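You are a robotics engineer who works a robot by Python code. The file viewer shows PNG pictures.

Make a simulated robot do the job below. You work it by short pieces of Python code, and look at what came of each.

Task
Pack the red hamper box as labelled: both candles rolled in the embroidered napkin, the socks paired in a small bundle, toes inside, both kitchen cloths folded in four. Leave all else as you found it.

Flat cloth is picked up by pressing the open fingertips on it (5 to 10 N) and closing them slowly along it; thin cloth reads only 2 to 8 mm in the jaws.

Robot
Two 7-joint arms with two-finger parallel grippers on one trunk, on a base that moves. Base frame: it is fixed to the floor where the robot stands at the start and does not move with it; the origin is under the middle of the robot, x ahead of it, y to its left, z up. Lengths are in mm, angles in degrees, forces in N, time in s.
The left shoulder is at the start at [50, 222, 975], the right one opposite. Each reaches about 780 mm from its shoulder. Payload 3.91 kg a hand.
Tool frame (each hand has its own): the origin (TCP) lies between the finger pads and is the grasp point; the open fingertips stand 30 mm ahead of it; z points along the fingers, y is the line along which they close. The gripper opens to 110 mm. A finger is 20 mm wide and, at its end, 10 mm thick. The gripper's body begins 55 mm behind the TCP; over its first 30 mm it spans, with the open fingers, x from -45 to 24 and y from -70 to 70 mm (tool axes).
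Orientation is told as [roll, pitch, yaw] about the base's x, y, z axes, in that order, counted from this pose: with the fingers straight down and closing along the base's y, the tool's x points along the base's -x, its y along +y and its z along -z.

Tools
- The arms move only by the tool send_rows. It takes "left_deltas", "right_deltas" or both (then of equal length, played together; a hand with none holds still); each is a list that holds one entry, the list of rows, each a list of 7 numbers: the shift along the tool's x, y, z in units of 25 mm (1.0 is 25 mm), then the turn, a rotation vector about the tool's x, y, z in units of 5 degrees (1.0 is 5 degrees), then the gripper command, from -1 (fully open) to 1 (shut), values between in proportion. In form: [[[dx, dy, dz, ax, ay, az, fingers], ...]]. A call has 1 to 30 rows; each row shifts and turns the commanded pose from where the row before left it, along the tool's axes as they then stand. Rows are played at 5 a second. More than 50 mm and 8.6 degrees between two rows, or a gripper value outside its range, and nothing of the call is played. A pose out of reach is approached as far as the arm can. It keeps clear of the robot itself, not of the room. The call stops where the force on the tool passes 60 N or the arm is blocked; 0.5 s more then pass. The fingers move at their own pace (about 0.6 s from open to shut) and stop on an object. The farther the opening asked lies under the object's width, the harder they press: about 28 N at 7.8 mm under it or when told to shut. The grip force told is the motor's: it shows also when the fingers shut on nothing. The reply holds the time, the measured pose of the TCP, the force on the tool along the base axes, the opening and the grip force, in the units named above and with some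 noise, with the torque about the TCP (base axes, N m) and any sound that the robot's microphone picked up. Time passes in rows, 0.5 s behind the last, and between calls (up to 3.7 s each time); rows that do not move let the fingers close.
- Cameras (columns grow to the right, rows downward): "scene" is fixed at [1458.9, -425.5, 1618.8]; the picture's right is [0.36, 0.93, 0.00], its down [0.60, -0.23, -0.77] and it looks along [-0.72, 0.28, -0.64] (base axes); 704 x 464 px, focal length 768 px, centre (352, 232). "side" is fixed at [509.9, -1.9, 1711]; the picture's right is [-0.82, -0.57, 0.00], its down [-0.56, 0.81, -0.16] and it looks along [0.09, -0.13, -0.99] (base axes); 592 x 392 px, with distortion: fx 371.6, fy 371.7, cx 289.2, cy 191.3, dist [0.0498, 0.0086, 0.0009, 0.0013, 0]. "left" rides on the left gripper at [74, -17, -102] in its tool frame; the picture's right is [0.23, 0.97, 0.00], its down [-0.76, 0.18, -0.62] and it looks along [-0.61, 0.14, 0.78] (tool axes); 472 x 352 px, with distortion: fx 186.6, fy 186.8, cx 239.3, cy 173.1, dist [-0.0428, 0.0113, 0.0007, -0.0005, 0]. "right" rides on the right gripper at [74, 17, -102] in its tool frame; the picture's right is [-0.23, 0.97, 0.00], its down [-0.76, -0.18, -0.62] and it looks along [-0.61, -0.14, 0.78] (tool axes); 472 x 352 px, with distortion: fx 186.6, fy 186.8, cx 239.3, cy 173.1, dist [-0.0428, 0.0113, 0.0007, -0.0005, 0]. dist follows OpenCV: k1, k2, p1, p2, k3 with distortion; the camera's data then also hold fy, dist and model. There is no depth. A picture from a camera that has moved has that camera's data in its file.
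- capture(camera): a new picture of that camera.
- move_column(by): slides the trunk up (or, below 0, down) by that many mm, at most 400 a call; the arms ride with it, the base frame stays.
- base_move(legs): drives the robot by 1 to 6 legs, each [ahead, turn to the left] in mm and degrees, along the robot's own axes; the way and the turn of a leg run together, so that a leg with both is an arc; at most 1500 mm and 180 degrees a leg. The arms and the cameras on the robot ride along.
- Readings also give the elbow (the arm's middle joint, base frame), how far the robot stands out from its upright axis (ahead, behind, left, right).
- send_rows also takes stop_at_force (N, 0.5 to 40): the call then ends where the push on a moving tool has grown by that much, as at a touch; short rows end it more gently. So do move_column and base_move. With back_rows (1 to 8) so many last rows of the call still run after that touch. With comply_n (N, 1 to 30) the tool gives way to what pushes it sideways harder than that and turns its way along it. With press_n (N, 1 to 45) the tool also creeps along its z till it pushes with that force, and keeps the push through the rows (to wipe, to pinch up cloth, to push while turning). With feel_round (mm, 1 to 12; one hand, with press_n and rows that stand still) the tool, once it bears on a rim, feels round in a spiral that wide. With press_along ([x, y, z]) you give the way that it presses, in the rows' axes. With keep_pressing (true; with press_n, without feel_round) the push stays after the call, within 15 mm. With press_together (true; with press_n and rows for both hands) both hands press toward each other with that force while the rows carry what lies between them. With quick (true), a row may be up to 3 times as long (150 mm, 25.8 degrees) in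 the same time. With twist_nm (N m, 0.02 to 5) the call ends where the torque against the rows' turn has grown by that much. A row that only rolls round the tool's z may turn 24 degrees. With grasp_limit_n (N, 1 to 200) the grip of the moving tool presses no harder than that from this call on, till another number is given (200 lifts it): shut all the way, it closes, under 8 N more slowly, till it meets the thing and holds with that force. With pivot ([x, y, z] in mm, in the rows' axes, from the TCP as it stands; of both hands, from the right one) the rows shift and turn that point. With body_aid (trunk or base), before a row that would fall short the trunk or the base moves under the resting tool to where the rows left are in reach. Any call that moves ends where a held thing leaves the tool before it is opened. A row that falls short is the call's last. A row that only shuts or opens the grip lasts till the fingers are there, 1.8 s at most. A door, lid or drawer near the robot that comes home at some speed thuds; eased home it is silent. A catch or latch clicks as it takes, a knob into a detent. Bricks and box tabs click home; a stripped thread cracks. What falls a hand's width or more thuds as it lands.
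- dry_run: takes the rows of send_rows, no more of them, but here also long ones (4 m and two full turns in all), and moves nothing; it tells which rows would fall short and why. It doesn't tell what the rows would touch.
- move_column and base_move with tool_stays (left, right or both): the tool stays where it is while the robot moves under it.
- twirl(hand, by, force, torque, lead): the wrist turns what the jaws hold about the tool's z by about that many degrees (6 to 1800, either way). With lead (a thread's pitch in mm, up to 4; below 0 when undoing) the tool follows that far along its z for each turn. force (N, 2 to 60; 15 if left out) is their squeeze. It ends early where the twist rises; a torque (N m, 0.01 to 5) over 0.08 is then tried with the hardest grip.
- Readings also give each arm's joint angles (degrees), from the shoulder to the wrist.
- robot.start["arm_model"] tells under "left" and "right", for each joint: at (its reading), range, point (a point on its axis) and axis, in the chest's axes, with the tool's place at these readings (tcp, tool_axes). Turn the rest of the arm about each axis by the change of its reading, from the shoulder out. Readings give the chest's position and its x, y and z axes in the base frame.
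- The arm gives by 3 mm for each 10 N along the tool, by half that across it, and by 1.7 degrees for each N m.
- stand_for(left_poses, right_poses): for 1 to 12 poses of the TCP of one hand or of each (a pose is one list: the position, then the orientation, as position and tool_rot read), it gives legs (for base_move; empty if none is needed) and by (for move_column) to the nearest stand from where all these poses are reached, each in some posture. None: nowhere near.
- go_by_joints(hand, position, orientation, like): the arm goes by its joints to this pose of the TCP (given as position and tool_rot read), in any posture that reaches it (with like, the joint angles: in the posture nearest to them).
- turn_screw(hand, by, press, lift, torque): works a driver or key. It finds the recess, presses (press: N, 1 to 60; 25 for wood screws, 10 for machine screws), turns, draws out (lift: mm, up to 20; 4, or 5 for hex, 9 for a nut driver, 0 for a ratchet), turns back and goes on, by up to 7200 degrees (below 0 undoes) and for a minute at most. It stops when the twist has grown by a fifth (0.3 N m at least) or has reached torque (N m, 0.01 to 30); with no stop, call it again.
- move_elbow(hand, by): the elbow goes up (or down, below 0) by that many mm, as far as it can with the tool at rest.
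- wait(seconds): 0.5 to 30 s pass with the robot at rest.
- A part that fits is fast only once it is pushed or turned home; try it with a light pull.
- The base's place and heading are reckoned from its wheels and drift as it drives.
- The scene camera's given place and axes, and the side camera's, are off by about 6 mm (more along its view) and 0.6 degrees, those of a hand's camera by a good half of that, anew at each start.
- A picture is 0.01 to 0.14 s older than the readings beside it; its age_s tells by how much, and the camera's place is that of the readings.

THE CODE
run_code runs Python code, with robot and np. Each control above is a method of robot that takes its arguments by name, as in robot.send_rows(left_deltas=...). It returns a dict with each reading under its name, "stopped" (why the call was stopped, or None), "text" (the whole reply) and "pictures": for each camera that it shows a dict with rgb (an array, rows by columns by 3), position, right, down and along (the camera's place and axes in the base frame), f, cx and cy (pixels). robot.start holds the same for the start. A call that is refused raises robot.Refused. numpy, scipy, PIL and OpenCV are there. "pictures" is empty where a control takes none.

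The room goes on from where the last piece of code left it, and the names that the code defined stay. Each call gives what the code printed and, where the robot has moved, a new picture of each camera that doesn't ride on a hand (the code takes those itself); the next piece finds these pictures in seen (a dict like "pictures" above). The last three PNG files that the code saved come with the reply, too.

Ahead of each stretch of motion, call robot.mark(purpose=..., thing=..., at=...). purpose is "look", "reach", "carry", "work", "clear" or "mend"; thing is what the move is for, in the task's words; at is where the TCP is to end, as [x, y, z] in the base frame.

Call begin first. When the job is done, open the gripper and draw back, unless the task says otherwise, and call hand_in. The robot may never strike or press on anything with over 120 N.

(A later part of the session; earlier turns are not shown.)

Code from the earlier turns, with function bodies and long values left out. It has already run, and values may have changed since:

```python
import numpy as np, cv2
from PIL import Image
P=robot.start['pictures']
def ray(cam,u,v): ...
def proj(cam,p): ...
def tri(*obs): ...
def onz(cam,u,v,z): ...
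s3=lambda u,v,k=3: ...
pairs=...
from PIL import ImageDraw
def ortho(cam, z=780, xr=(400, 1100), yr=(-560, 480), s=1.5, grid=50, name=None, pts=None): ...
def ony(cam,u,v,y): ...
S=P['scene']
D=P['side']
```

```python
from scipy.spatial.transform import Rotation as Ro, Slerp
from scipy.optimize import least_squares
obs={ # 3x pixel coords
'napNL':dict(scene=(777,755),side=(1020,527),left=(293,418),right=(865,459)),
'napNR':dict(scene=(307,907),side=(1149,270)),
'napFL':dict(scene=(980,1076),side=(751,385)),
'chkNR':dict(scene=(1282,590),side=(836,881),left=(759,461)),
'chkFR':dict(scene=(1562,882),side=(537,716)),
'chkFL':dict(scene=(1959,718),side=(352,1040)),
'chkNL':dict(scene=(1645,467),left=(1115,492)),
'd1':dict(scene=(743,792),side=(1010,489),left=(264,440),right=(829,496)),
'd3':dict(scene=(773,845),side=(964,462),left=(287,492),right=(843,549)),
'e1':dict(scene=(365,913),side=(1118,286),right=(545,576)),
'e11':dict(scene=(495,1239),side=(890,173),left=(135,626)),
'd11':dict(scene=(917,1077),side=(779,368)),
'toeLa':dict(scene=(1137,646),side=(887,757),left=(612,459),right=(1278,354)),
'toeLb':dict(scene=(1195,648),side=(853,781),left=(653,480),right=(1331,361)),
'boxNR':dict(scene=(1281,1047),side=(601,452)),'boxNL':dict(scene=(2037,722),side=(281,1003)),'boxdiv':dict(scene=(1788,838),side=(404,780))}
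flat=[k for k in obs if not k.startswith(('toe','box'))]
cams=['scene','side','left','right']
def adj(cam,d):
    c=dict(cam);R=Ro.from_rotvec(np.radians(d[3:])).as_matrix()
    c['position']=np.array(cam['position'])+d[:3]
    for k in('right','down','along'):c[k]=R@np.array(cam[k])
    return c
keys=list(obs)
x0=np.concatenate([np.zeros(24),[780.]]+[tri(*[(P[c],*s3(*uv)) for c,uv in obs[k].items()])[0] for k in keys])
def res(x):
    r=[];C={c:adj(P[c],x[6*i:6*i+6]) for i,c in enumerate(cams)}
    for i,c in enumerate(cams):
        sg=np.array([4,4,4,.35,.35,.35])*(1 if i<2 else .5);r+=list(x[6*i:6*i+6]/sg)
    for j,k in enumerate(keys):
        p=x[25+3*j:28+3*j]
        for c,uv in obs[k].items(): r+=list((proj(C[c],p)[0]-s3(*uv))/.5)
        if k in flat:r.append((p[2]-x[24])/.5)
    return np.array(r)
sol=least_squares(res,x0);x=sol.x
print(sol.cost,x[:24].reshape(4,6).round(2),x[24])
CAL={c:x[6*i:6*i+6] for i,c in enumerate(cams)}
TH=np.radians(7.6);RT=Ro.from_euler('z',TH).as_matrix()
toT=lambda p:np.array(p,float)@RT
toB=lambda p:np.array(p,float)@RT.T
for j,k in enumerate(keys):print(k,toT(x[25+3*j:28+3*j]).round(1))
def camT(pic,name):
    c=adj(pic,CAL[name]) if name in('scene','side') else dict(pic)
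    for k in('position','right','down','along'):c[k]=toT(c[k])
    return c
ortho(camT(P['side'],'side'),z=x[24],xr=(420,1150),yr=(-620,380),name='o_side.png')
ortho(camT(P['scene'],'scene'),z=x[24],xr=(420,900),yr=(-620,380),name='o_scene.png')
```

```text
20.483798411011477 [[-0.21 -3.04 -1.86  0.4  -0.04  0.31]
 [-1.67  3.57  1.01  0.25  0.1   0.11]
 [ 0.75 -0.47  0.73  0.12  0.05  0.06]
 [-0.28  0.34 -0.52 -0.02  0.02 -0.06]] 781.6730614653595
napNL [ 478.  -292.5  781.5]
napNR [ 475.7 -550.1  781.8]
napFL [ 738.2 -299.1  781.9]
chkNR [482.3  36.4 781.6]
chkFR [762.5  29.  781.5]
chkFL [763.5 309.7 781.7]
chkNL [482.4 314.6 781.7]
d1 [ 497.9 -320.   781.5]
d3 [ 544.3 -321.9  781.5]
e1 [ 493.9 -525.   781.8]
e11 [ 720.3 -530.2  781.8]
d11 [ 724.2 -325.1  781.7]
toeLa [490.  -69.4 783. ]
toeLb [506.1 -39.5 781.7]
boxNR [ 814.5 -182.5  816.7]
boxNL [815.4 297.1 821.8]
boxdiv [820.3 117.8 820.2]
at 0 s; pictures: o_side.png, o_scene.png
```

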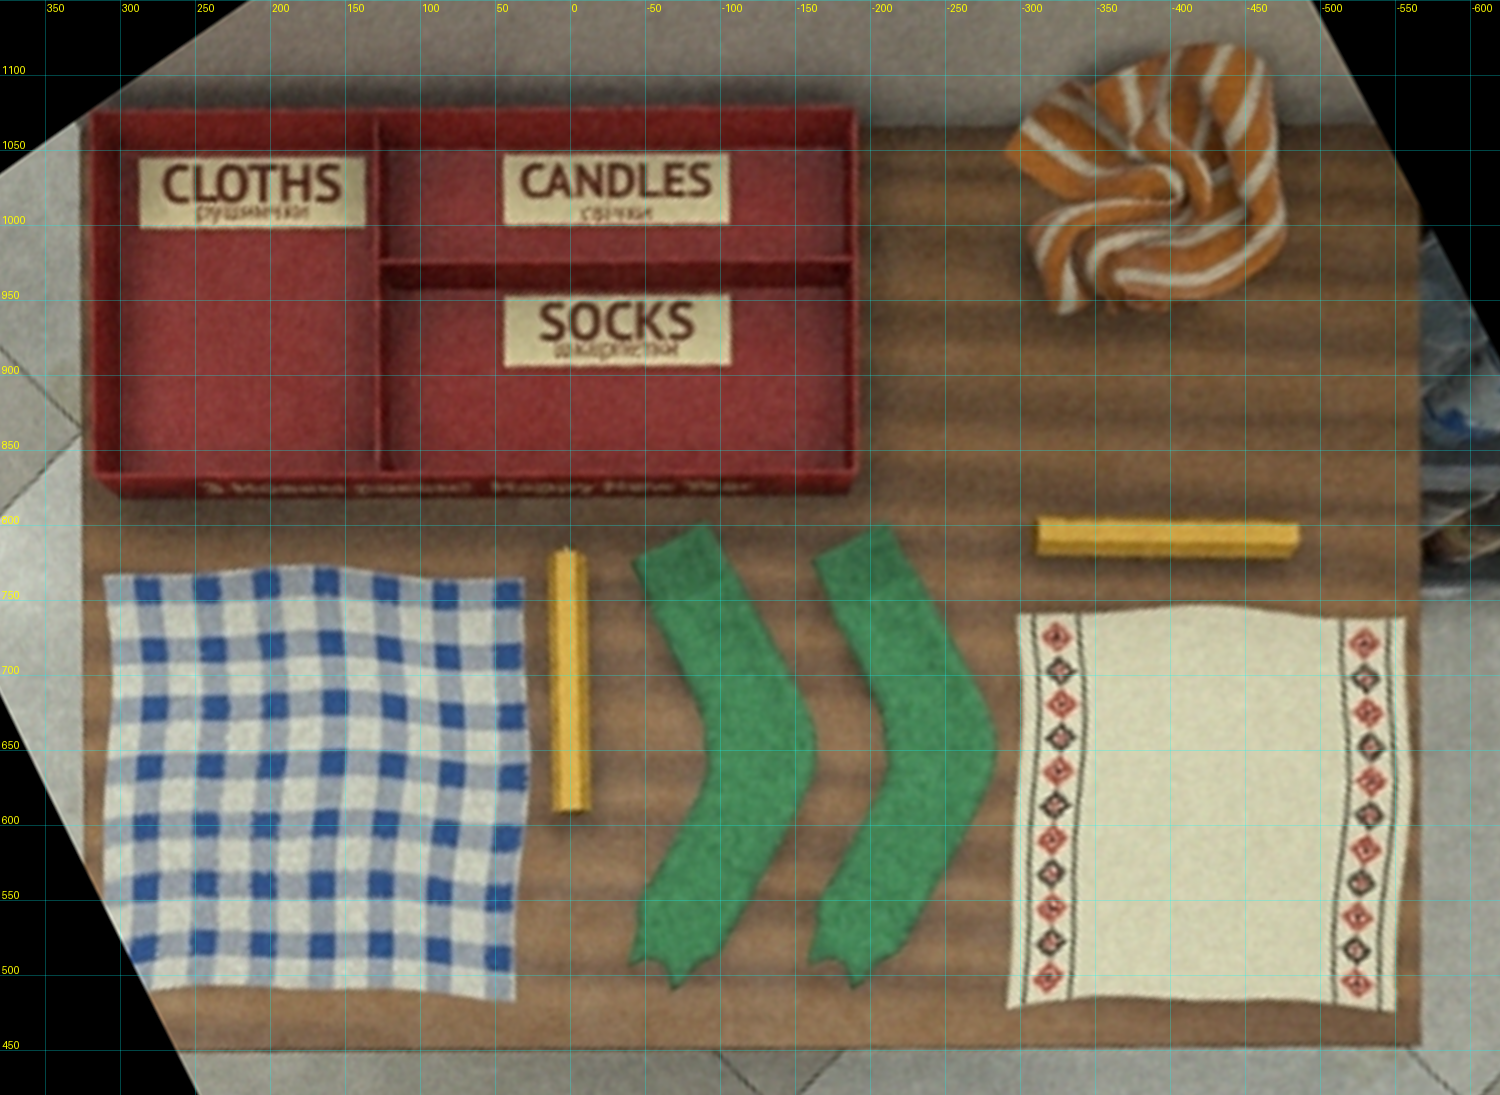

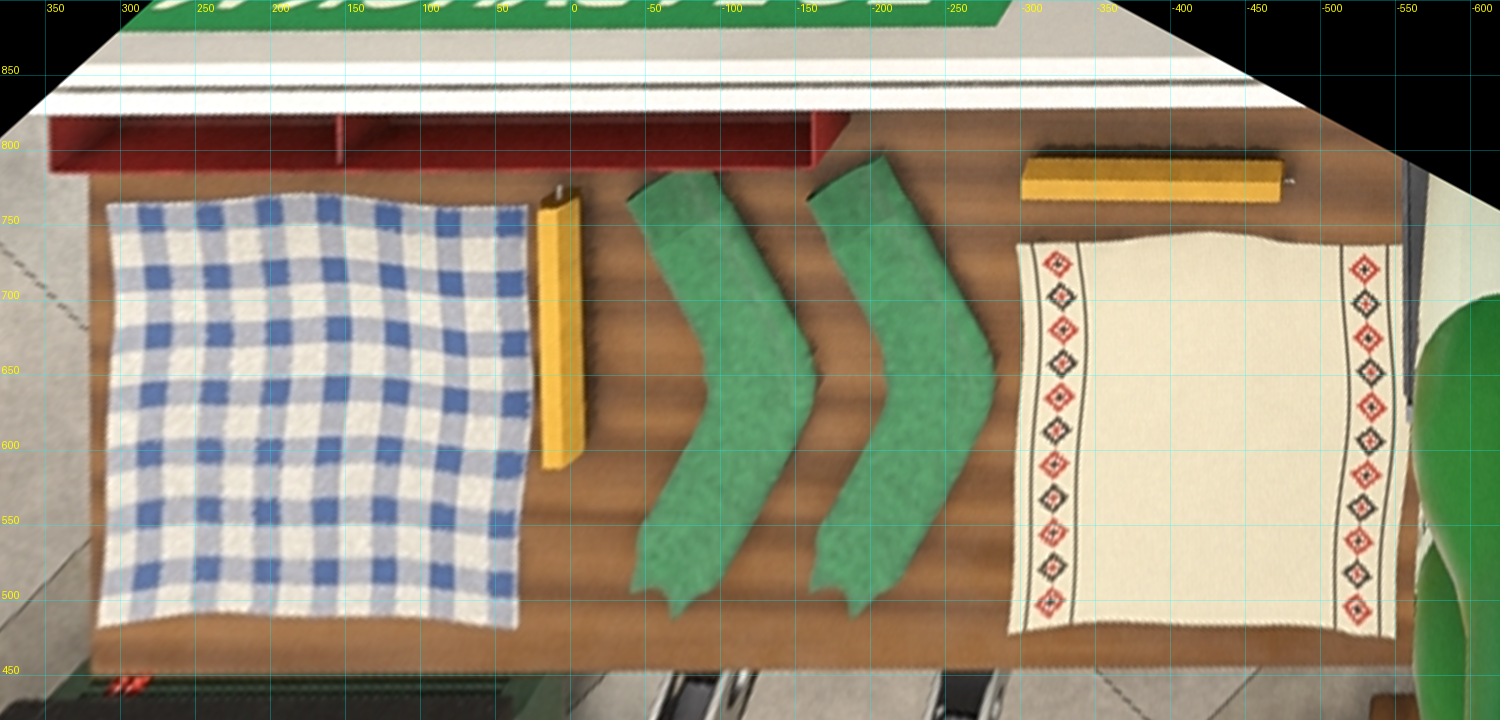

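```python
AM=robot.start['arm_model']
R0=np.diag([-1.,1,-1])
def rpy2R(r): return Ro.from_euler('xyz',r,degrees=True).as_matrix()@R0
def R2rpy(R): return Ro.from_matrix(R@R0.T).as_euler('xyz',degrees=True)
def _rot(a,t):
    K=np.array([[0,-a[2],a[1]],[a[2],0,-a[0]],[-a[1],a[0],0]]);return np.eye(3)+np.sin(t)*K+(1-np.cos(t))*K@K
def fk(h,q):
    m=AM[h];R=np.eye(3);t=np.zeros(3);pts=[]
    for i in range(7):
        a=np.array(m['axis'][i]);a=a/np.linalg.norm(a);p=np.array(m['point'][i])
        pts.append(R@p+t);Ri=_rot(a,np.radians(q[i]-m['at'][i]))
        t=R@(p-Ri@p)+t;R=R@Ri
    return R@np.array(m['tcp'])+t,R@np.array(m['tool_axes']).T,np.array(pts)
def ik(h,p,R,q0=None,w=0.02):
    m=AM[h];rg=np.array(m['range']);q0=np.array(m['at'] if q0 is None else q0,float);q0=np.clip(q0,rg[:,0]+2.1,rg[:,1]-2.1)
    def f(q):
        a,b,_=fk(h,q);return np.concatenate([a-p,200*Ro.from_matrix(b@R.T).as_rotvec(),w*(q-q0)])
    s=least_squares(f,q0,bounds=(rg[:,0]+2,rg[:,1]-2),max_nfev=60)
    return s.x,np.linalg.norm(s.fun[:6])
def Rt(yaw,fw=0,lf=0):
    # table frame; yaw about vertical first, then fingers lean forward by fw, and to the left by lf
    return Ro.from_euler('x',lf,degrees=True).as_matrix()@Ro.from_euler('y',-fw,degrees=True).as_matrix()@Ro.from_euler('z',yaw,degrees=True).as_matrix()@R0
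def test(stand,h,p,R,q0=None):
    u,v,hd,z=stand;Rb=Ro.from_euler('z',hd,degrees=True).as_matrix()
    q,e=ik(h,Rb.T@(np.array(p)-[u,v,z]),Rb.T@R,q0)
    el=Rb@fk(h,q)[2][3]+[u,v,z]
    return q.round(),round(e,1),el.round()
for h in('left','right'):
    pts=np.array(AM[h]['point']);print(np.linalg.norm(pts[3]-pts[1]),np.linalg.norm(pts[5]-pts[3]))
for st in [(240,-260,0,975),(240,-260,0,1050),(230,-240,-15,1050)]:
    print(st)
    for nm,h,p,R in [('c1','left',(690,0,815),Rt(0)),('c1b','left',(690,0,815),Rt(180)),('c1 place','left',(590,-425,815),Rt(90)),
      ('c2','right',(785,-395,815),Rt(-90)),('nearL','left',(485,-320,810),Rt(90)),('nearR','right',(485,-525,810),Rt(-90)),
      ('farL','left',(735,-320,810),Rt(90)),('farR','right',(735,-525,810),Rt(-90)),('overL','left',(620,-320,830),Rt(90,-20)),('overR','right',(620,-525,830),Rt(-90,-20))]:
        print(' ',nm,*test(st,h,p,R))
```

```text
298.2679667681395 288.69352261524676
298.270783014361 288.714478334565
(240, -260, 0, 975)
  c1 [ 113.   53. -114.  101.  -78.   82. -135.] 0.0 [ 474.  187. 1043.]
  c1b [ 128.   45. -136.  101.  -67.   70.   41.] 0.0 [ 472.  165. 1098.]
  c1 place [ 120.  -21. -116.   74.  -49.   67.  -10.] 0.0 [ 528. -161. 1105.]
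  c2 [-64. 145.  59.  90. -69.  65. -43.] 57.0 [ 522. -639. 1077.]
  nearL [ 153.  -17. -125.  116.  -21.   37.  -17.] 0.0 [ 425. -142. 1220.]
  nearR [-22. 110.  24. 142. -75.  77. -32.] 20.0 [ 349. -759. 1069.]
  farL [ 109.   -7. -119.   60.  -57.   75.  -33.] 0.0 [ 570.  -92. 1063.]
  farR [-52. 145.  35.  88. -55.  64. -60.] 0.0 [ 498. -644. 1115.]
  overL [ 116.   -4. -120.   76.  -36.   79.  -29.] 0.0 [ 559.  -76. 1098.]
  overR [-41. 145.  25. 102. -41.  75. -62.] 0.0 [ 466. -646. 1152.]
(240, -260, 0, 1050)
  c1 [ 105.   51. -119.  101.  -83.   72. -134.] 0.0 [ 485.  183. 1094.]
  c1b [ 117.   46. -136.  101.  -75.   62.   44.] 0.0 [ 492.  165. 1135.]
  c1 place [ 106.  -21. -116.   74.  -65.   66.   -4.] 0.0 [ 553. -161. 1117.]
  c2 [-64. 145.  48.  95. -70.  50. -42.] 76.1 [ 523. -641. 1149.]
  nearL [ 131.  -17. -125.  115.  -58.   36.   12.] 0.0 [ 507. -142. 1226.]
  nearR [-46. 109.  27. 142. -94.  68. -26.] 16.7 [ 377. -761. 1110.]
  farL [ 101.   -8. -121.   59.  -62.   69.  -31.] 0.0 [ 579.  -97. 1095.]
  farR [-62. 145.  35.  88. -61.  56. -57.] 0.0 [ 520. -643. 1151.]
  overL [ 108.   -5. -123.   76.  -42.   72.  -29.] 0.0 [ 574.  -82. 1129.]
  overR [-52. 145.  25. 102. -47.  66. -60.] 0.0 [ 496. -646. 1190.]
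(230, -240, -15, 1050)
  c1 [ 109.   74. -121.  112.  -90.   76. -128.] 0.0 [ 502.  208. 1073.]
  c1b [ 112.   14. -145.  142. -126.   82. -170.] 261.7 [ 618.  -49. 1146.]
  c1 place [ 111.  -10. -124.   83.  -60.   59.    3.] 0.0 [ 584. -173. 1146.]
  c2 [-64. 145.  53. 102. -75.  41. -47.] 163.7 [ 405. -680. 1150.]
  nearL [ 107.    6. -114.  121.  -86.   62.   35.] 0.0 [ 616.  -99. 1132.]
  nearR [-51. 136.  33. 132. -86.  52. -32.] 0.0 [ 346. -708. 1175.]
  farL [ 105.   10. -125.   74.  -64.   64.  -21.] 0.0 [ 623.  -81. 1117.]
  farR [-64. 145.  46.  93. -69.  49. -60.] 82.2 [ 404. -681. 1148.]
  overL [ 112.    9. -129.   88.  -41.   65.  -23.] 0.0 [ 614.  -79. 1150.]
  overR [-64. 145.  49.  96. -59.  72. -60.] 44.9 [ 404. -681. 1149.]
at 0 s; pictures: none, as the robot has not moved
```

```python
print('cabinet base',onz(S,*s3(315,850),0).round(),onz(S,*s3(270,865),0).round())
print('bread shelf side',onz(S,*s3(365,805),0).round(),'left side',onz(S,*s3(1105,610),0).round())
print('fridge',onz(S,*s3(1235,590),0).round(),onz(S,*s3(1630,450),0).round())
print('left shelf',onz(P['left'],*s3(1110,640),0).round(),onz(P['left'],*s3(1416,255),0).round())
print('right shelf',onz(P['right'],*s3(0,725),0).round(),onz(P['right'],*s3(390,595),0).round())
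print('side cam things',onz(D,*s3(1635,548),0).round(),onz(D,*s3(1776,220),0).round(),onz(D,*s3(1700,595),0).round(),[onz(D,*s3(1670,572),z).round() for z in (0,400,800,1000)],[onz(D,*s3(1580,815),z).round() for z in (0,400,800,1000)])
qg=[110,30,-115,90,-60,70,-40]
for st in [(230,-270,0,975),(230,-290,0,975),(230,-290,0,1030),(220,-250,-10,975)]:
    print(st)
    for nm,h,p,R in [('c1','left',(690,0,815),Rt(0)),('c1 place','left',(590,-425,815),Rt(90)),
      ('c2','right',(785,-395,815),Rt(-90)),('nearL','left',(485,-320,810),Rt(90)),('nearR','right',(485,-525,810),Rt(-90)),
      ('farL','left',(735,-320,810),Rt(90)),('farR','right',(735,-525,810),Rt(-90)),('overL','left',(620,-320,830),Rt(90,-20)),('overR','right',(620,-525,830),Rt(-90,-20))]:
        print(' ',nm,*test(st,h,p,R,qg))
```

```text
cabinet base [-399. -513.    0.] [-393. -559.   -0.]
bread shelf side [-449. -456.    0.] left side [-478.  386.    0.]
fridge [-458.  542.    0.] [-544. 1128.    0.]
left shelf [1326. 1540.    0.] [ 197. 1380.    0.]
right shelf [ 1471. -3225.     0.] [ 1195. -1413.     0.]
side cam things [-268. -929.    0.] [ -185. -1509.     0.] [-378. -918.    0.] [array([-327., -925.,    0.]), array([-131., -709.,  400.]), array([  64., -493.,  800.]), array([ 162., -385., 1000.])] [array([-392., -531.,    0.]), array([-181., -407.,  400.]), array([  30., -284.,  800.]), array([ 135., -222., 1000.])]
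(230, -270, 0, 975)
  c1 [ 114.   52. -117.   98.  -76.   80. -138.] 0.0 [ 464.  175. 1048.]
  c1 place [ 115.  -17. -111.   75.  -58.   72.   -8.] 0.0 [ 536. -153. 1086.]
  c2 [ 108.   18. -118.   65.  -64.   78.  -50.] 0.0 [ 558. -565. 1056.]
  nearL [ 125.   -1. -110.  117.  -63.   59.   14.] 0.0 [ 527.  -71. 1141.]
  nearR [ 122.   76. -117.  142.  -80.   88.  -26.] 14.2 [ 359. -777. 1014.]
  farL [ 107.   -5. -115.   58.  -61.   78.  -33.] 0.0 [ 564.  -93. 1052.]
  farR [ 114.   42. -123.   86.  -70.   76.  -54.] 0.0 [ 497. -677. 1062.]
  overL [ 109.    0. -110.   75.  -47.   85.  -25.] 0.0 [ 563.  -65. 1067.]
  overR [ 119.   49. -123.  100.  -59.   92.  -48.] 0.0 [ 467. -706. 1066.]
(230, -290, 0, 975)
  c1 [ 115.   54. -118.   97.  -77.   81. -141.] 0.0 [ 455.  163. 1045.]
  c1 place [ 116.  -13. -111.   80.  -59.   70.   -7.] 0.0 [ 540. -154. 1093.]
  c2 [ 108.   15. -118.   63.  -64.   78.  -48.] 0.0 [ 561. -571. 1055.]
  nearL [ 125.    3. -111.  120.  -65.   59.   14.] 0.0 [ 527.  -72. 1142.]
  nearR [ 124.   70. -119.  142.  -78.   84.  -22.] 15.8 [ 384. -786. 1033.]
  farL [ 108.   -1. -116.   63.  -62.   77.  -33.] 0.0 [ 566.  -93. 1057.]
  farR [ 114.   39. -122.   86.  -70.   76.  -51.] 0.0 [ 505. -687. 1064.]
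  overL [ 110.    4. -111.   79.  -47.   84.  -25.] 0.0 [ 563.  -66. 1071.]
  overR [ 118.   46. -122.  100.  -58.   91.  -45.] 0.0 [ 477. -716. 1069.]
(230, -290, 0, 1030)
  c1 [ 110.   53. -122.   97.  -80.   73. -141.] 0.0 [ 464.  160. 1086.]
  c1 place [ 110.  -15. -115.   80.  -64.   65.   -5.] 0.0 [ 549. -162. 1117.]
  c2 [ 103.   14. -120.   64.  -66.   73.  -48.] 0.0 [ 568. -568. 1084.]
  nearL [ 115.    1. -114.  120.  -78.   58.   21.] 0.0 [ 553.  -82. 1149.]
  nearR [ 118.   68. -129.  142.  -91.   75.  -20.] 15.3 [ 398. -782. 1078.]
  farL [ 102.   -2. -118.   63.  -65.   71.  -32.] 0.0 [ 572.  -97. 1084.]
  farR [ 109.   38. -125.   86.  -73.   69.  -50.] 0.0 [ 514. -684. 1097.]
  overL [ 104.    3. -114.   79.  -51.   79.  -26.] 0.0 [ 571.  -70. 1097.]
  overR [ 113.   45. -125.  100.  -62.   84.  -46.] 0.0 [ 488. -713. 1105.]
(220, -250, -10, 975)
  c1 [ 118.   65. -119.  106.  -80.   84. -133.] 0.0 [ 480.  196. 1033.]
  c1 place [ 115.   -9. -114.   79.  -58.   70.   -3.] 0.0 [ 559. -151. 1092.]
  c2 [ 102.    0. -116.   42.  -63.   83.  -63.] 0.0 [ 522. -511. 1031.]
  nearL [ 126.    4. -113.  119.  -63.   58.   19.] 0.0 [ 550.  -79. 1145.]
  nearR [ 123.   63. -120.  135.  -80.   80.  -33.] 0.0 [ 316. -754. 1048.]
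  farL [ 109.    6. -118.   67.  -62.   76.  -27.] 0.0 [ 590.  -78. 1062.]
  farR [ 108.   25. -119.   68.  -67.   78.  -64.] 0.0 [ 473. -634. 1053.]
  overL [ 111.   10. -113.   81.  -47.   82.  -20.] 0.0 [ 589.  -55. 1073.]
  overR [ 113.   34. -119.   85.  -58.   93.  -57.] 0.0 [ 441. -668. 1068.]
at 0 s; pictures: none, as the robot has not moved
```

```python
from scipy.interpolate import PchipInterpolator
st=dict(robot.start)
OFF=np.zeros(3); DTH=0.0   # true table pos = Rz(DTH)*(toT(reported)-PIV)+PIV+OFF
PIV=np.array([600.,-270,0])
def Rc(): return Ro.from_euler('z',DTH,degrees=True).as_matrix()
def b2t(p): return Rc()@(toT(p)-PIV)+PIV+OFF
def t2b(p): return toB(Rc().T@(np.array(p,float)-OFF-PIV)+PIV)
def b2tR(R): return Rc()@RT.T@R
def t2bR(R): return RT@Rc().T@R
def upd(r,show=True):
    for k,v in r.items():
        if k not in('pictures','text'): st[k]=v
    if show:
        print('t',r.get('time_s'),'stopped:',r.get('stopped'))
        for h in('left','right'):
            if h+'_position' in r:
                p,R=pose(h);print(' ',h,p.round(1),R2rpy(R).round(1),'F',r[h+'_force'],'w',r[h+'_gripper_width'],'gf',r[h+'_gripper_force'],'q',np.round(r[h+'_joint angles']).astype(int))
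        ex={k:v for k,v in r.items() if k not in robot.start and k!='pictures'}
        if ex:print('  extra',ex)
    return r
def pose(h): return b2t(st[h+'_position']),b2tR(rpy2R(st[h+'_tool_rot']))
GR={'left':110.,'right':110.}
def mark(purpose,thing,p): robot.mark(purpose=purpose,thing=thing,at=[round(float(a),1) for a in t2b(p)])
def samples(h,wps,start=None):
    # wps: (nrows,pos,R,opening); None keeps the last
    p,R=pose(h) if start is None else start[:2]; g=GR[h] if start is None else start[2]
    T=[0];Ps=[p];Rs=[R];G=[g]
    for n,a,b,c in wps:
        T.append(T[-1]+n);Ps.append(Ps[-1] if a is None else np.array(a,float));Rs.append(Rs[-1] if b is None else b);G.append(G[-1] if c is None else c)
    Ps=np.array(Ps);t=np.arange(T[-1]+1)
    pp=PchipInterpolator(T,Ps)(t)
    rr=Slerp(T,Ro.from_matrix(np.array(Rs)))(t).as_matrix();gg=np.interp(t,T,G)
    return pp,rr,gg
def rows_of(S_):
    pp,rr,gg=S_;rows=[]
    for i in range(1,len(pp)):
        d=rr[i-1].T@(pp[i]-pp[i-1]);a=np.degrees(Ro.from_matrix(rr[i-1].T@rr[i]).as_rotvec())
        assert np.linalg.norm(d)<49.9 and np.linalg.norm(a)<8.59,(i,np.linalg.norm(d),np.linalg.norm(a))
        rows.append([*map(float,d/25),*map(float,a/5),float(np.clip(1-2*gg[i]/110,-1,1))])
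    return rows
def go(left=None,right=None,dry=False,show=True,**kw):
    Sm={h:samples(h,w) for h,w in(('left',left),('right',right)) if w is not None}
    rows={h:rows_of(s) for h,s in Sm.items()};n=max(len(r) for r in rows.values())
    for h in rows: rows[h]+=[[0,0,0,0,0,0,rows[h][-1][6]]]*(n-len(rows[h]))
    args={h+'_deltas':[r] for h,r in rows.items()}
    if dry: print(robot.dry_run(**args)['text']);return
    r=robot.send_rows(**args,**kw)
    for h in Sm: GR[h]=float(Sm[h][2][-1])
    return upd(r,show)
def cap(name):
    r=robot.capture(camera=name);pic=r['pictures'][name]
    if name in('scene','side'): return camT(pic,name)
    c=dict(pic);c['position']=b2t(pic['position'])
    for k in('right','down','along'):c[k]=b2tR(np.array(pic[k]))
    return c
def save(c,name,k=3,box=None):
    im=Image.fromarray(c['rgb'])
    if box:im=im.crop(box)
    im.resize((im.width*k,im.height*k),Image.LANCZOS).save(name)
mark('reach','candles and napkin',(785,-395,900))
r=upd(robot.base_move(legs=[[0,-45.2],[339,0],[0,52.8]]))
print(r['text'])
for c in('left','right'):save(cap(c),c+'.png',2)
```

```text
t 6.8 stopped: None
  left [ 538.9 -226.4 1023.5] [-0.1  0.   0.6] F [0.9, 0.1, 0.0] w 110.0 gf 0.0 q [ 132   22  -93   97  -50   97 -103]
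  right [ 594.6 -551.8  964.3] [0.  0.  0.5] F [1.2, 1.4, -0.7] w 110.0 gf 0.0 q [ -24  131   38  104  -53   88 -145]
time_s: 6.8
left_position: [564.1, -153.1, 1023.5]
left_tool_rot: [-0.1, 0.0, 8.2]
left_force: [0.9, 0.1, 0.0]
left_ft_torque: [0.11, 0.21, 0.01]
left_gripper_width: 110.0
left_gripper_force: 0.0
left_joint angles: [132.0, 21.6, -93.1, 97.2, -49.5, 97.2, -102.8]
left_elbow: [448.0, 107.0, 1164.0]
right_position: [662.4, -468.3, 964.3]
right_tool_rot: [0.0, 0.0, 8.1]
right_force: [1.2, 1.4, -0.7]
right_ft_torque: [-0.16, 0.24, -0.11]
right_gripper_width: 110.0
right_gripper_force: 0.0
right_joint angles: [-24.2, 130.6, 38.4, 104.2, -52.9, 87.7, -144.6]
right_elbow: [442.0, -655.0, 1154.0]
trunk travel left (down, up): [-217.0, 266.0]
robot x, y, heading: [233.5, -241.1, 8.4]
stands out: [440.0, 290.0, 370.0, 520.0]
chest position: [233.7, -240.5, 974.9]
chest axes: [[0.9898, 0.1422, 0.0], [-0.1422, 0.9898, 0.0001], [0.0, -0.0001, 1.0]]
at 7 s; pictures: scene, side, left.png, right.png
```

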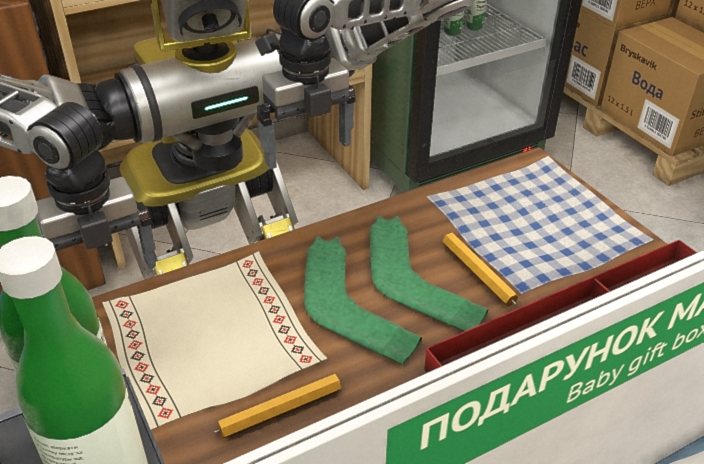

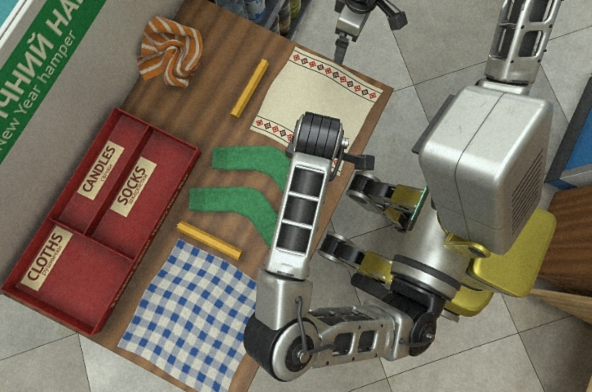

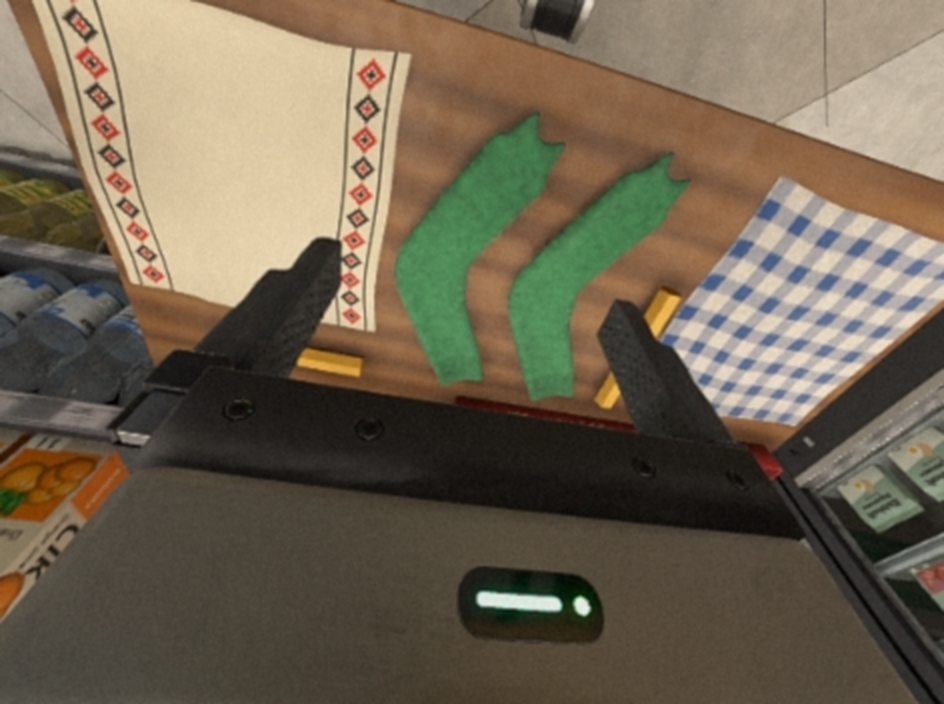

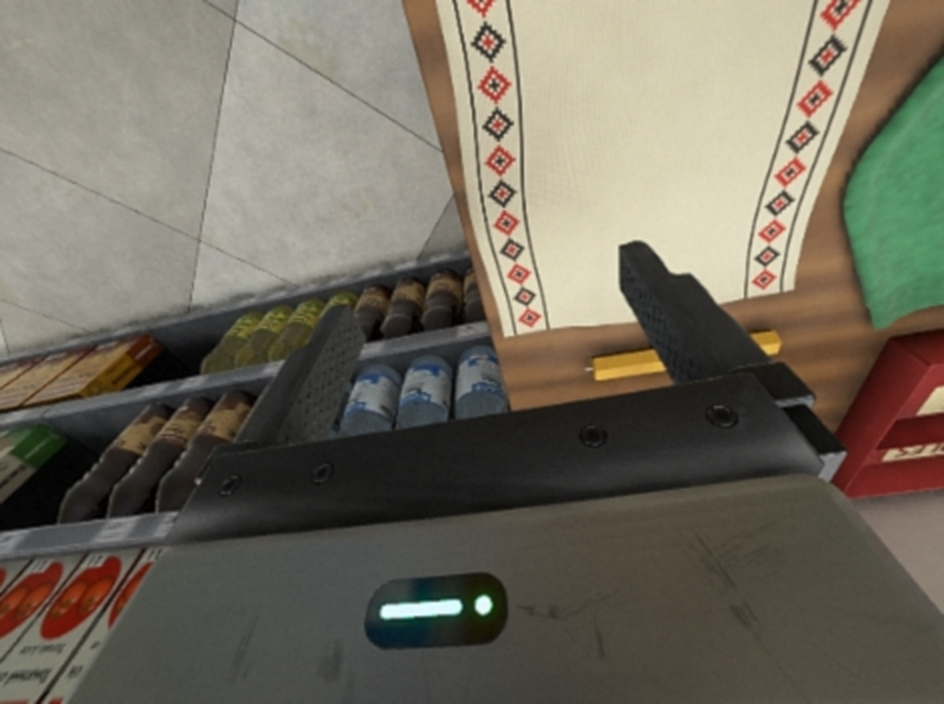

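```python
from scipy import ndimage as ni
raw1={c:robot.capture(camera=c)['pictures'][c] for c in('left','right')}
st1=dict(st)
def rawT(pic):
    c=dict(pic)
    for k in('position','right','down','along'):c[k]=toT(c[k])
    return c
def feats(cam,z=781.5,s=2):
    xr=(440,800);yr=(-600,340)
    im=np.array(ortho(cam,z=z,xr=xr,yr=yr,s=s,grid=0)).astype(float);r,g,b=im[...,0],im[...,1],im[...,2];out=[]
    red=ni.gaussian_filter((r-g)/(r+g+10)*(r>110)*((g-b)/(r+1)<.16),4)
    blue=ni.gaussian_filter((b-r)/(b+r+10),3)
    for kind,m,lo,hi in(('r',red>.045,300,3000),('b',blue>.17,700,2600)):
        L,n=ni.label(m)
        for i in range(1,n+1):
            mm=L==i
            if lo<mm.sum()<hi:
                yy,xx=np.nonzero(mm)
                if max(np.ptp(yy),np.ptp(xx))>1.5*min(np.ptp(yy),np.ptp(xx)):continue
                p=np.array([xr[1]-(yy.mean()+.5)/s,yr[1]-(xx.mean()+.5)/s,z])
                if (kind=='r' and p[1]<-290) or (kind=='b' and p[1]>20): out.append((p,proj(cam,p)[0]))
    return out
views={'scene':camT(P['scene'],'scene'),'side':camT(P['side'],'side'),'left0':rawT(P['left']),'right0':rawT(P['right']),'left1':rawT(raw1['left']),'right1':rawT(raw1['right'])}
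F={k:feats(c) for k,c in views.items()}
ref=np.array([f[0] for f in F['scene']]);print({k:len(v) for k,v in F.items()})
M={}
for k,v in F.items():
    M[k]=[]
    for p,uv in v:
        d=np.linalg.norm(ref-p,axis=1);j=d.argmin()
        if d[j]<14:M[k].append((j,uv,p-ref[j]))
    if M[k]:print(k,len(M[k]),np.mean([m[2] for m in M[k]],0).round(1),np.std([m[2] for m in M[k]],0).round(1))
```

```text
{'scene': 62, 'side': 70, 'left0': 0, 'right0': 0, 'left1': 15, 'right1': 20}
scene 62 [0. 0. 0.] [0. 0. 0.]
side 61 [1.  1.6 0. ] [0.6 0.8 0. ]
left1 14 [-2.9 -3.2  0. ] [0.8 0.7 0. ]
right1 20 [-1.2 -5.   0. ] [1.6 0.8 0. ]
at 7 s; pictures: none, as the robot has not moved
```

```python
OFF=np.array([2.,4,0])
def stand():
    c=b2t(st['chest position']);ax=b2tR(np.array(st['chest axes']).T);return (c[0],c[1],np.degrees(np.arctan2(ax[1,0],ax[0,0])),c[2])
print(stand())
def fkT(h,q):
    u,v,hd,z=stand();Rb=Ro.from_euler('z',hd,degrees=True).as_matrix();p,R,pts=fk(h,q)
    return Rb@p+[u,v,z],Rb@R,pts@Rb.T+[u,v,z]
q1,e,el=test(stand(),'right',(788,-395,880),Rt(-90),qg);print(q1,e,el)
q0=np.array(st['right_joint angles'])
for a in np.linspace(0,1,11):
    p,R,pts=fkT('right',q0+(q1-q0)*a);print(p.round(),R[:,2].round(2),pts[3].round())
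```

```text
(np.float64(201.83940989994733), np.float64(-265.2956558335853), np.float64(0.5754800056505517), np.float64(974.9))
[ 110.   13. -116.   49.  -61.   88.  -58.] 0.0 [ 533. -531. 1069.]
[ 597. -548.  964.] [-0.  0. -1.] [ 354. -704. 1154.]
[ 595. -637.  968.] [ 0.08  0.15 -0.98] [ 303. -743. 1119.]
[ 586. -700.  938.] [ 0.15  0.32 -0.93] [ 273. -771. 1066.]
[ 588. -723.  886.] [ 0.19  0.49 -0.85] [ 269. -783. 1004.]
[ 609. -704.  829.] [ 0.16  0.64 -0.76] [ 293. -781.  948.]
[ 642. -651.  786.] [ 0.08  0.73 -0.68] [ 340. -765.  909.]
[ 678. -578.  765.] [-0.05  0.76 -0.65] [ 398. -735.  894.]
[ 708. -504.  764.] [-0.17  0.69 -0.7 ] [ 458. -695.  908.]
[ 732. -445.  780.] [-0.23  0.54 -0.81] [ 505. -646.  947.]
[ 758. -410.  814.] [-0.18  0.3  -0.94] [ 532. -591. 1003.]
[ 787. -397.  875.] [-0.01  0.   -1.  ] [ 534. -534. 1067.]
at 7 s; pictures: none, as the robot has not moved
```

```python
def gbj(h,p,R,like):
    return upd(robot.go_by_joints(hand=h,position=[float(a) for a in t2b(p)],orientation=[float(a) for a in R2rpy(t2bR(R))],like=[float(a) for a in like]))
q1,e,el=test(stand(),'right',(770,-400,960),Rt(-90),qg);print(q1,e,el)
mark('reach','candle',(770,-400,960))
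try: r=gbj('right',(770,-400,960),Rt(-90),q1)
except robot.Refused as ex: print('refused',ex)
save(cap('right'),'right.png',2)
```

```text
[ 118.   13. -114.   48.  -59.   97.  -59.] 0.0 [ 518. -534. 1106.]
t 12.2 stopped: None
  left [ 540.8 -222.1 1023.5] [-0.1  0.   0.6] F [0.3, 0.0, 0.1] w 110.0 gf 0.0 q [ 132   22  -93   97  -50   97 -103]
  right [ 769.5 -400.   960.2] [  0.   -0.1 -90. ] F [0.0, 2.5, 0.1] w 110.0 gf 0.0 q [ 117   13 -112   48  -61   98  -58]
at 12 s; pictures: scene, side, right.png
```

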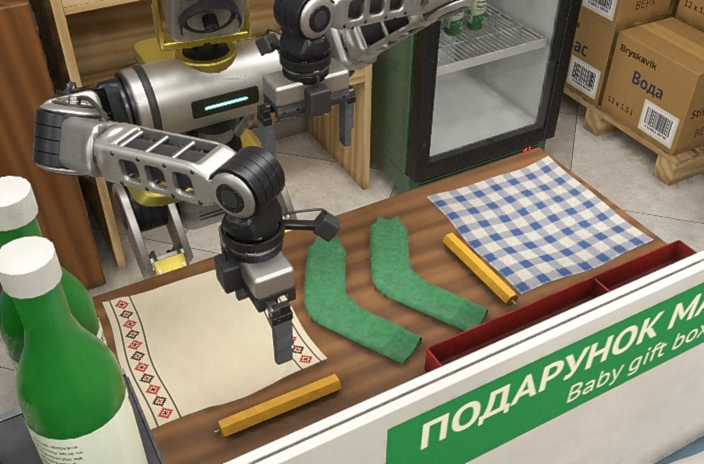

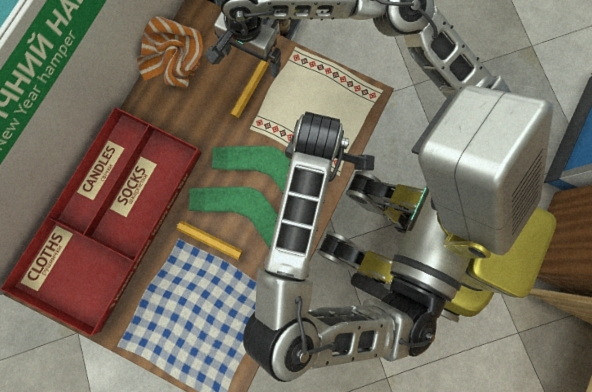

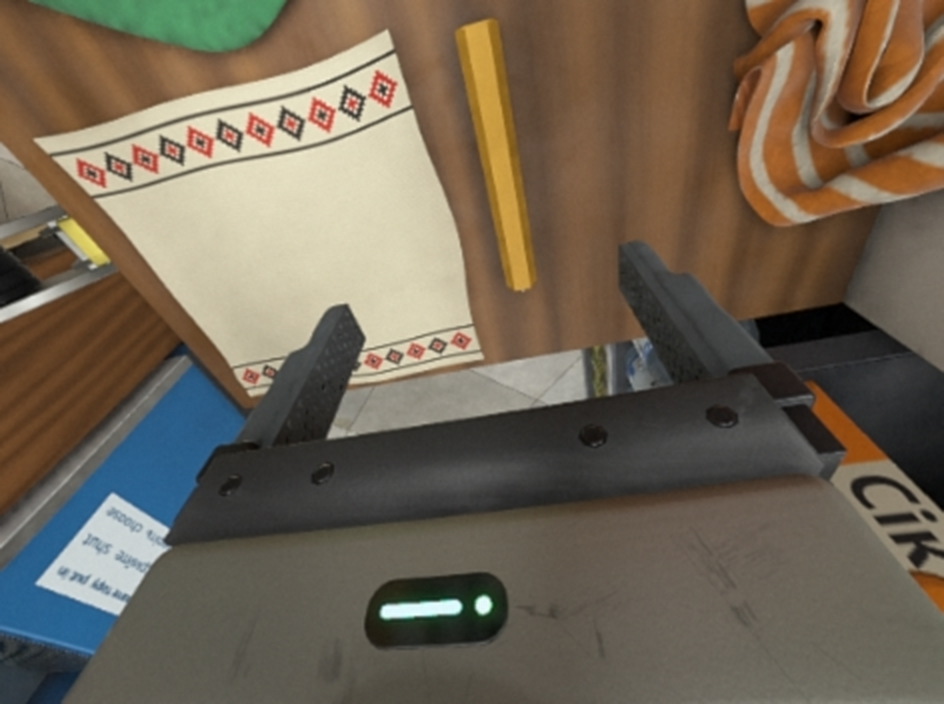

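```python
cr=cap('right');s2=lambda u,v:s3(u,v,2)
print(onz(cr,*s2(477,24),802).round(1),onz(cr,*s2(521,290),802).round(1),'napFL',onz(cr,*s2(388,29),781.5).round(1),'napFR',onz(cr,*s2(484,359),781.5).round(1),'napNL',onz(cr,*s2(33,139),781.5).round(1))
ortho(cr,z=792,xr=(700,880),yr=(-540,-260),s=4,grid=20,name='o.png')
go(left=[(8,(680,-15,890),Rt(0),48),(4,(692,-1,817),None,44)],right=[(8,(786,-396,870),Rt(-90),48),(4,(788,-395,817),None,44)],dry=True)
```

```text
[ 789.  -314.6  802. ] [ 785.4 -481.8  802. ] napFL [ 738.3 -303.8  781.5] napFR [ 737.2 -562.7  781.5] napNL [ 480.6 -299.7  781.5]
Traceback (most recent call last):
  File "code12", line 5, in <module>
    go(left=[(8,(680,-15,890),Rt(0),48),(4,(692,-1,817),None,44)],right=[(8,(786,-396,870),Rt(-90),48),(4,(788,-395,817),None,44)],dry=True)
    ~~^^^^^^^^^^^^^^^^^^^^^^^^^^^^^^^^^^^^^^^^^^^^^^^^^^^^^^^^^^^^^^^^^^^^^^^^^^^^^^^^^^^^^^^^^^^^^^^^^^^^^^^^^^^^^^^^^^^^^^^^^^^^^^^^^^^^^^
  File "code8", line 44, in go
    rows={h:rows_of(s) for h,s in Sm.items()};n=max(len(r) for r in rows.values())
            ~~~~~~~^^^
  File "code8", line 39, in rows_of
    assert np.linalg.norm(d)<49.9 and np.linalg.norm(a)<8.59,(i,np.linalg.norm(d),np.linalg.norm(a))
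           ^^^^^^^^^^^^^^^^^^^^^^^^^^^^^^^^^^^^^^^^^^^^^^^^^
AssertionError: (1, np.float64(49.95286861533355), np.float64(0.07603452223893521))
at 12 s; pictures: o.png
```

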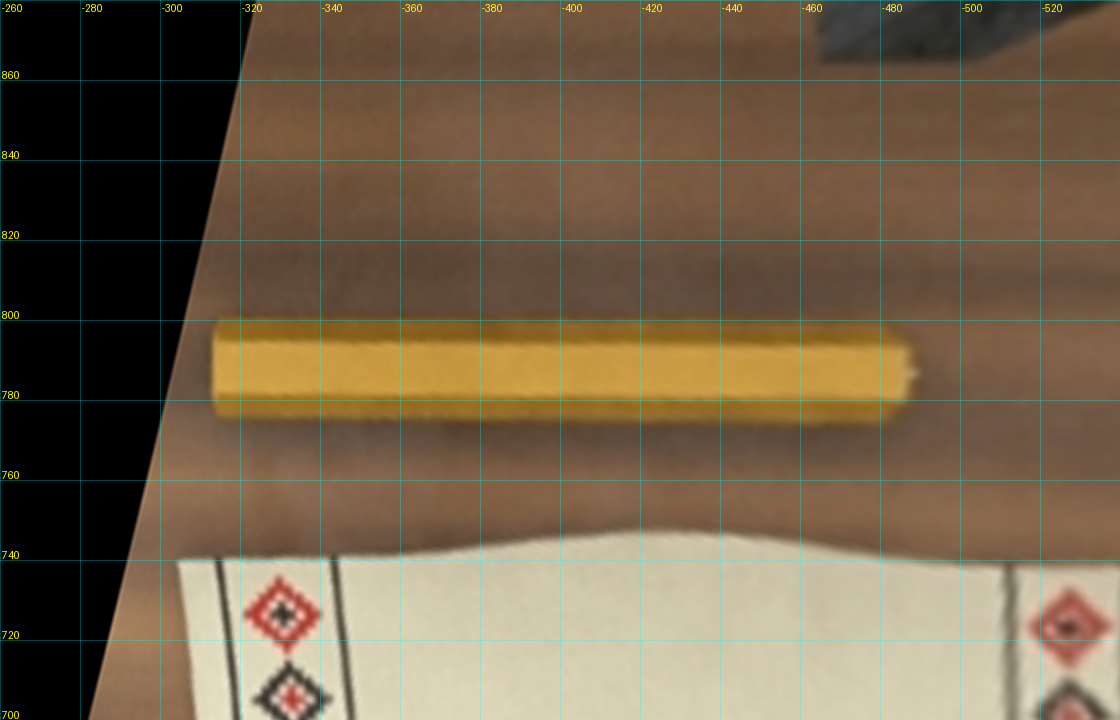

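```python
from scipy.interpolate import CubicHermiteSpline
OFF=np.array([3.,6,0])
def samples(h,wps,start=None):
    p,R=pose(h) if start is None else start[:2]; g=GR[h] if start is None else start[2]
    T=[0];Ps=[p];Rs=[R];G=[g]
    for n,a,b,c in wps:
        T.append(T[-1]+n);Ps.append(Ps[-1] if a is None else np.array(a,float));Rs.append(Rs[-1] if b is None else b);G.append(G[-1] if c is None else c)
    Ps=np.array(Ps);t=np.arange(T[-1]+1)
    d=PchipInterpolator(T,Ps).derivative()(T);d[0]=.35*(Ps[1]-Ps[0])/(T[1]-T[0]);d[-1]=.25*(Ps[-1]-Ps[-2])/(T[-1]-T[-2])
    pp=CubicHermiteSpline(T,Ps,d)(t)
    rr=Slerp(T,Ro.from_matrix(np.array(Rs)))(t).as_matrix();gg=np.interp(t,T,G)
    return pp,rr,gg
L=[(9,(684,-8,880),Rt(0),48),(5,(692,-1,817),None,44)];Rr=[(8,(785,-395,870),Rt(-90),48),(6,(787,-394,817),None,44)]
go(left=L,right=Rr,dry=True)
mark('reach','both candles',(692,-1,817))
go(left=L,right=Rr)
for c in('left','right'):save(cap(c),c+'.png',2)
```

```text
every row is in reach
t 15.4 stopped: None
  left [ 6.919e+02 -8.000e-01  8.173e+02] [0.1 0.  0.1] F [0.1, 0.4, -0.7] w 45.1 gf 0.1 q [ 107   47 -108   89  -79   84 -140]
  right [ 787.5 -393.8  817. ] [  0.1   0.  -90.1] F [0.1, 1.7, 0.6] w 45.1 gf 0.1 q [ 104   15 -114   54  -67   82  -55]
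  extra {"left joints allow a turn about the tool's z of": [30.0, -320.0], "right joints allow a turn about the tool's z of": [230.0, -110.0]}
at 15 s; pictures: scene, side, left.png, right.png
```

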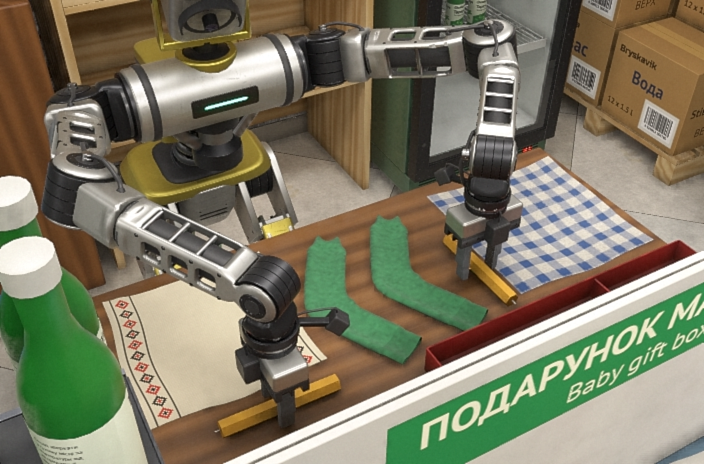

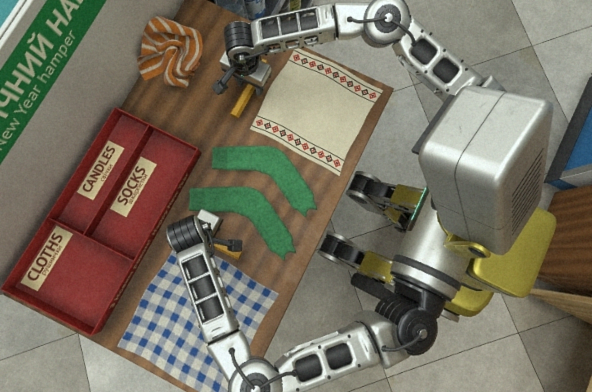

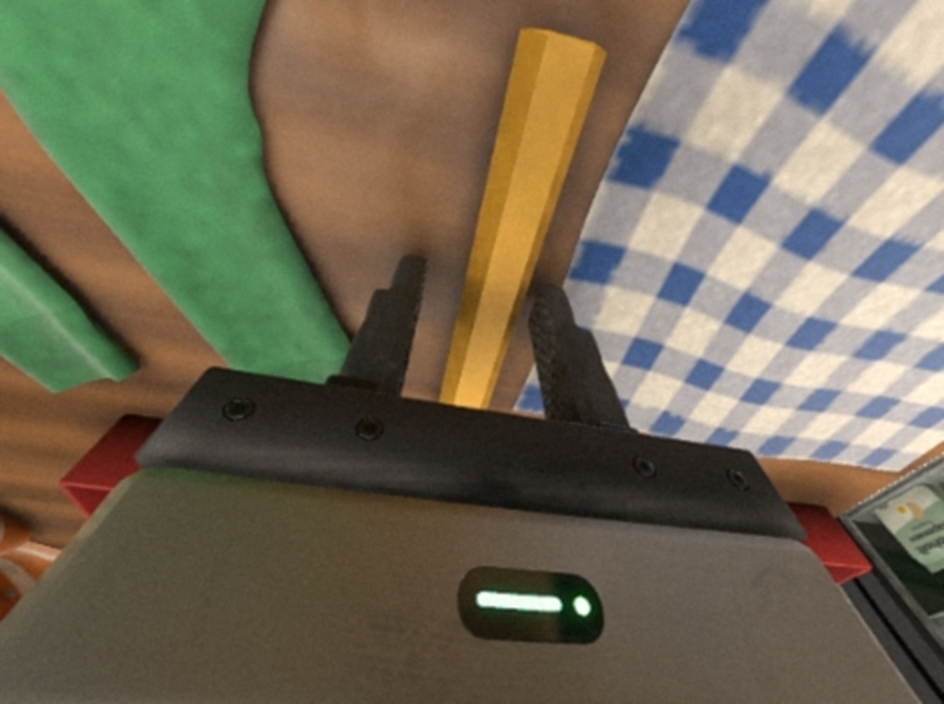

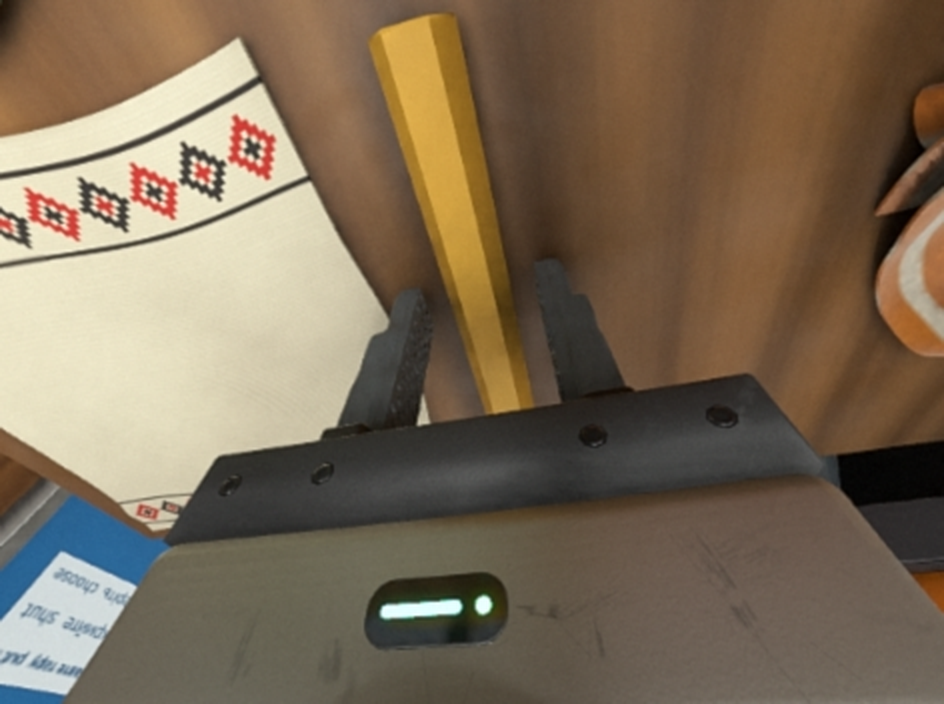

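```python
np.set_printoptions(suppress=True,linewidth=160)
cr2=cap('right');cl=cap('left')
print('napFL',tri((cr,*s2(388,29)),(cr2,*s2(240,38))),'diamond',tri((cr,*s2(383,89)),(cr2,*s2(253,146))))
for h,c in(('left',cl),('right',cr2)):
    p,R=pose(h);w=st[h+'_gripper_width']/2
    print(h,[(proj(c,p+R@np.array([10,s*w,30]))[0]*2+.5).round() for s in(-1,1)])
print('c1',onz(cl,*s2(567,38),802).round(1),onz(cl,*s2(467,400),802).round(1),'c2',onz(cr2,*s2(413,24),802).round(1),onz(cr2,*s2(508,405),802).round(1))
mark('reach','both candles',(692,3,816))
go(left=[(3,(692,3,816),None,30),(3,None,None,0),(2,None,None,0)],right=[(3,(787,-394,816),None,30),(3,None,None,0),(2,None,None,0)],grasp_limit_n=12)
```

```text
napFL (array([ 738.34589796, -302.46026263,  780.45089804]), [1.3, 1.3]) diamond (array([ 722.85346686, -329.32373638,  775.21585855]), [1.6, 1.6])
left [array([430., 256.]), array([543., 280.])]
right [array([416., 276.]), array([530., 251.])]
c1 [609.8   1.  802. ] [740.    3.9 802. ] c2 [ 791.1 -312.1  802. ] [ 788.9 -448.7  802. ]
t 18.0 stopped: None
  left [692.1   3.2 815.7] [0.1 0.  0.1] F [0.8, 0.1, -0.1] w 24.2 gf 10.2 q [ 107   47 -108   89  -79   84 -141]
  right [ 787.4 -393.7  815.7] [  0.1   0.  -90.1] F [-0.2, 1.8, 0.8] w 24.2 gf 10.3 q [ 104   15 -114   54  -67   82  -55]
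  extra {'left_mean force': [0.9, 0.07, -0.05], 'right_mean force': [-0.28, 1.8, 0.77], "left joints allow a turn about the tool's z of": [30.0, -320.0], "right joints allow a turn about the tool's z of": [230.0, -110.0]}
at 18 s; pictures: scene, side
```

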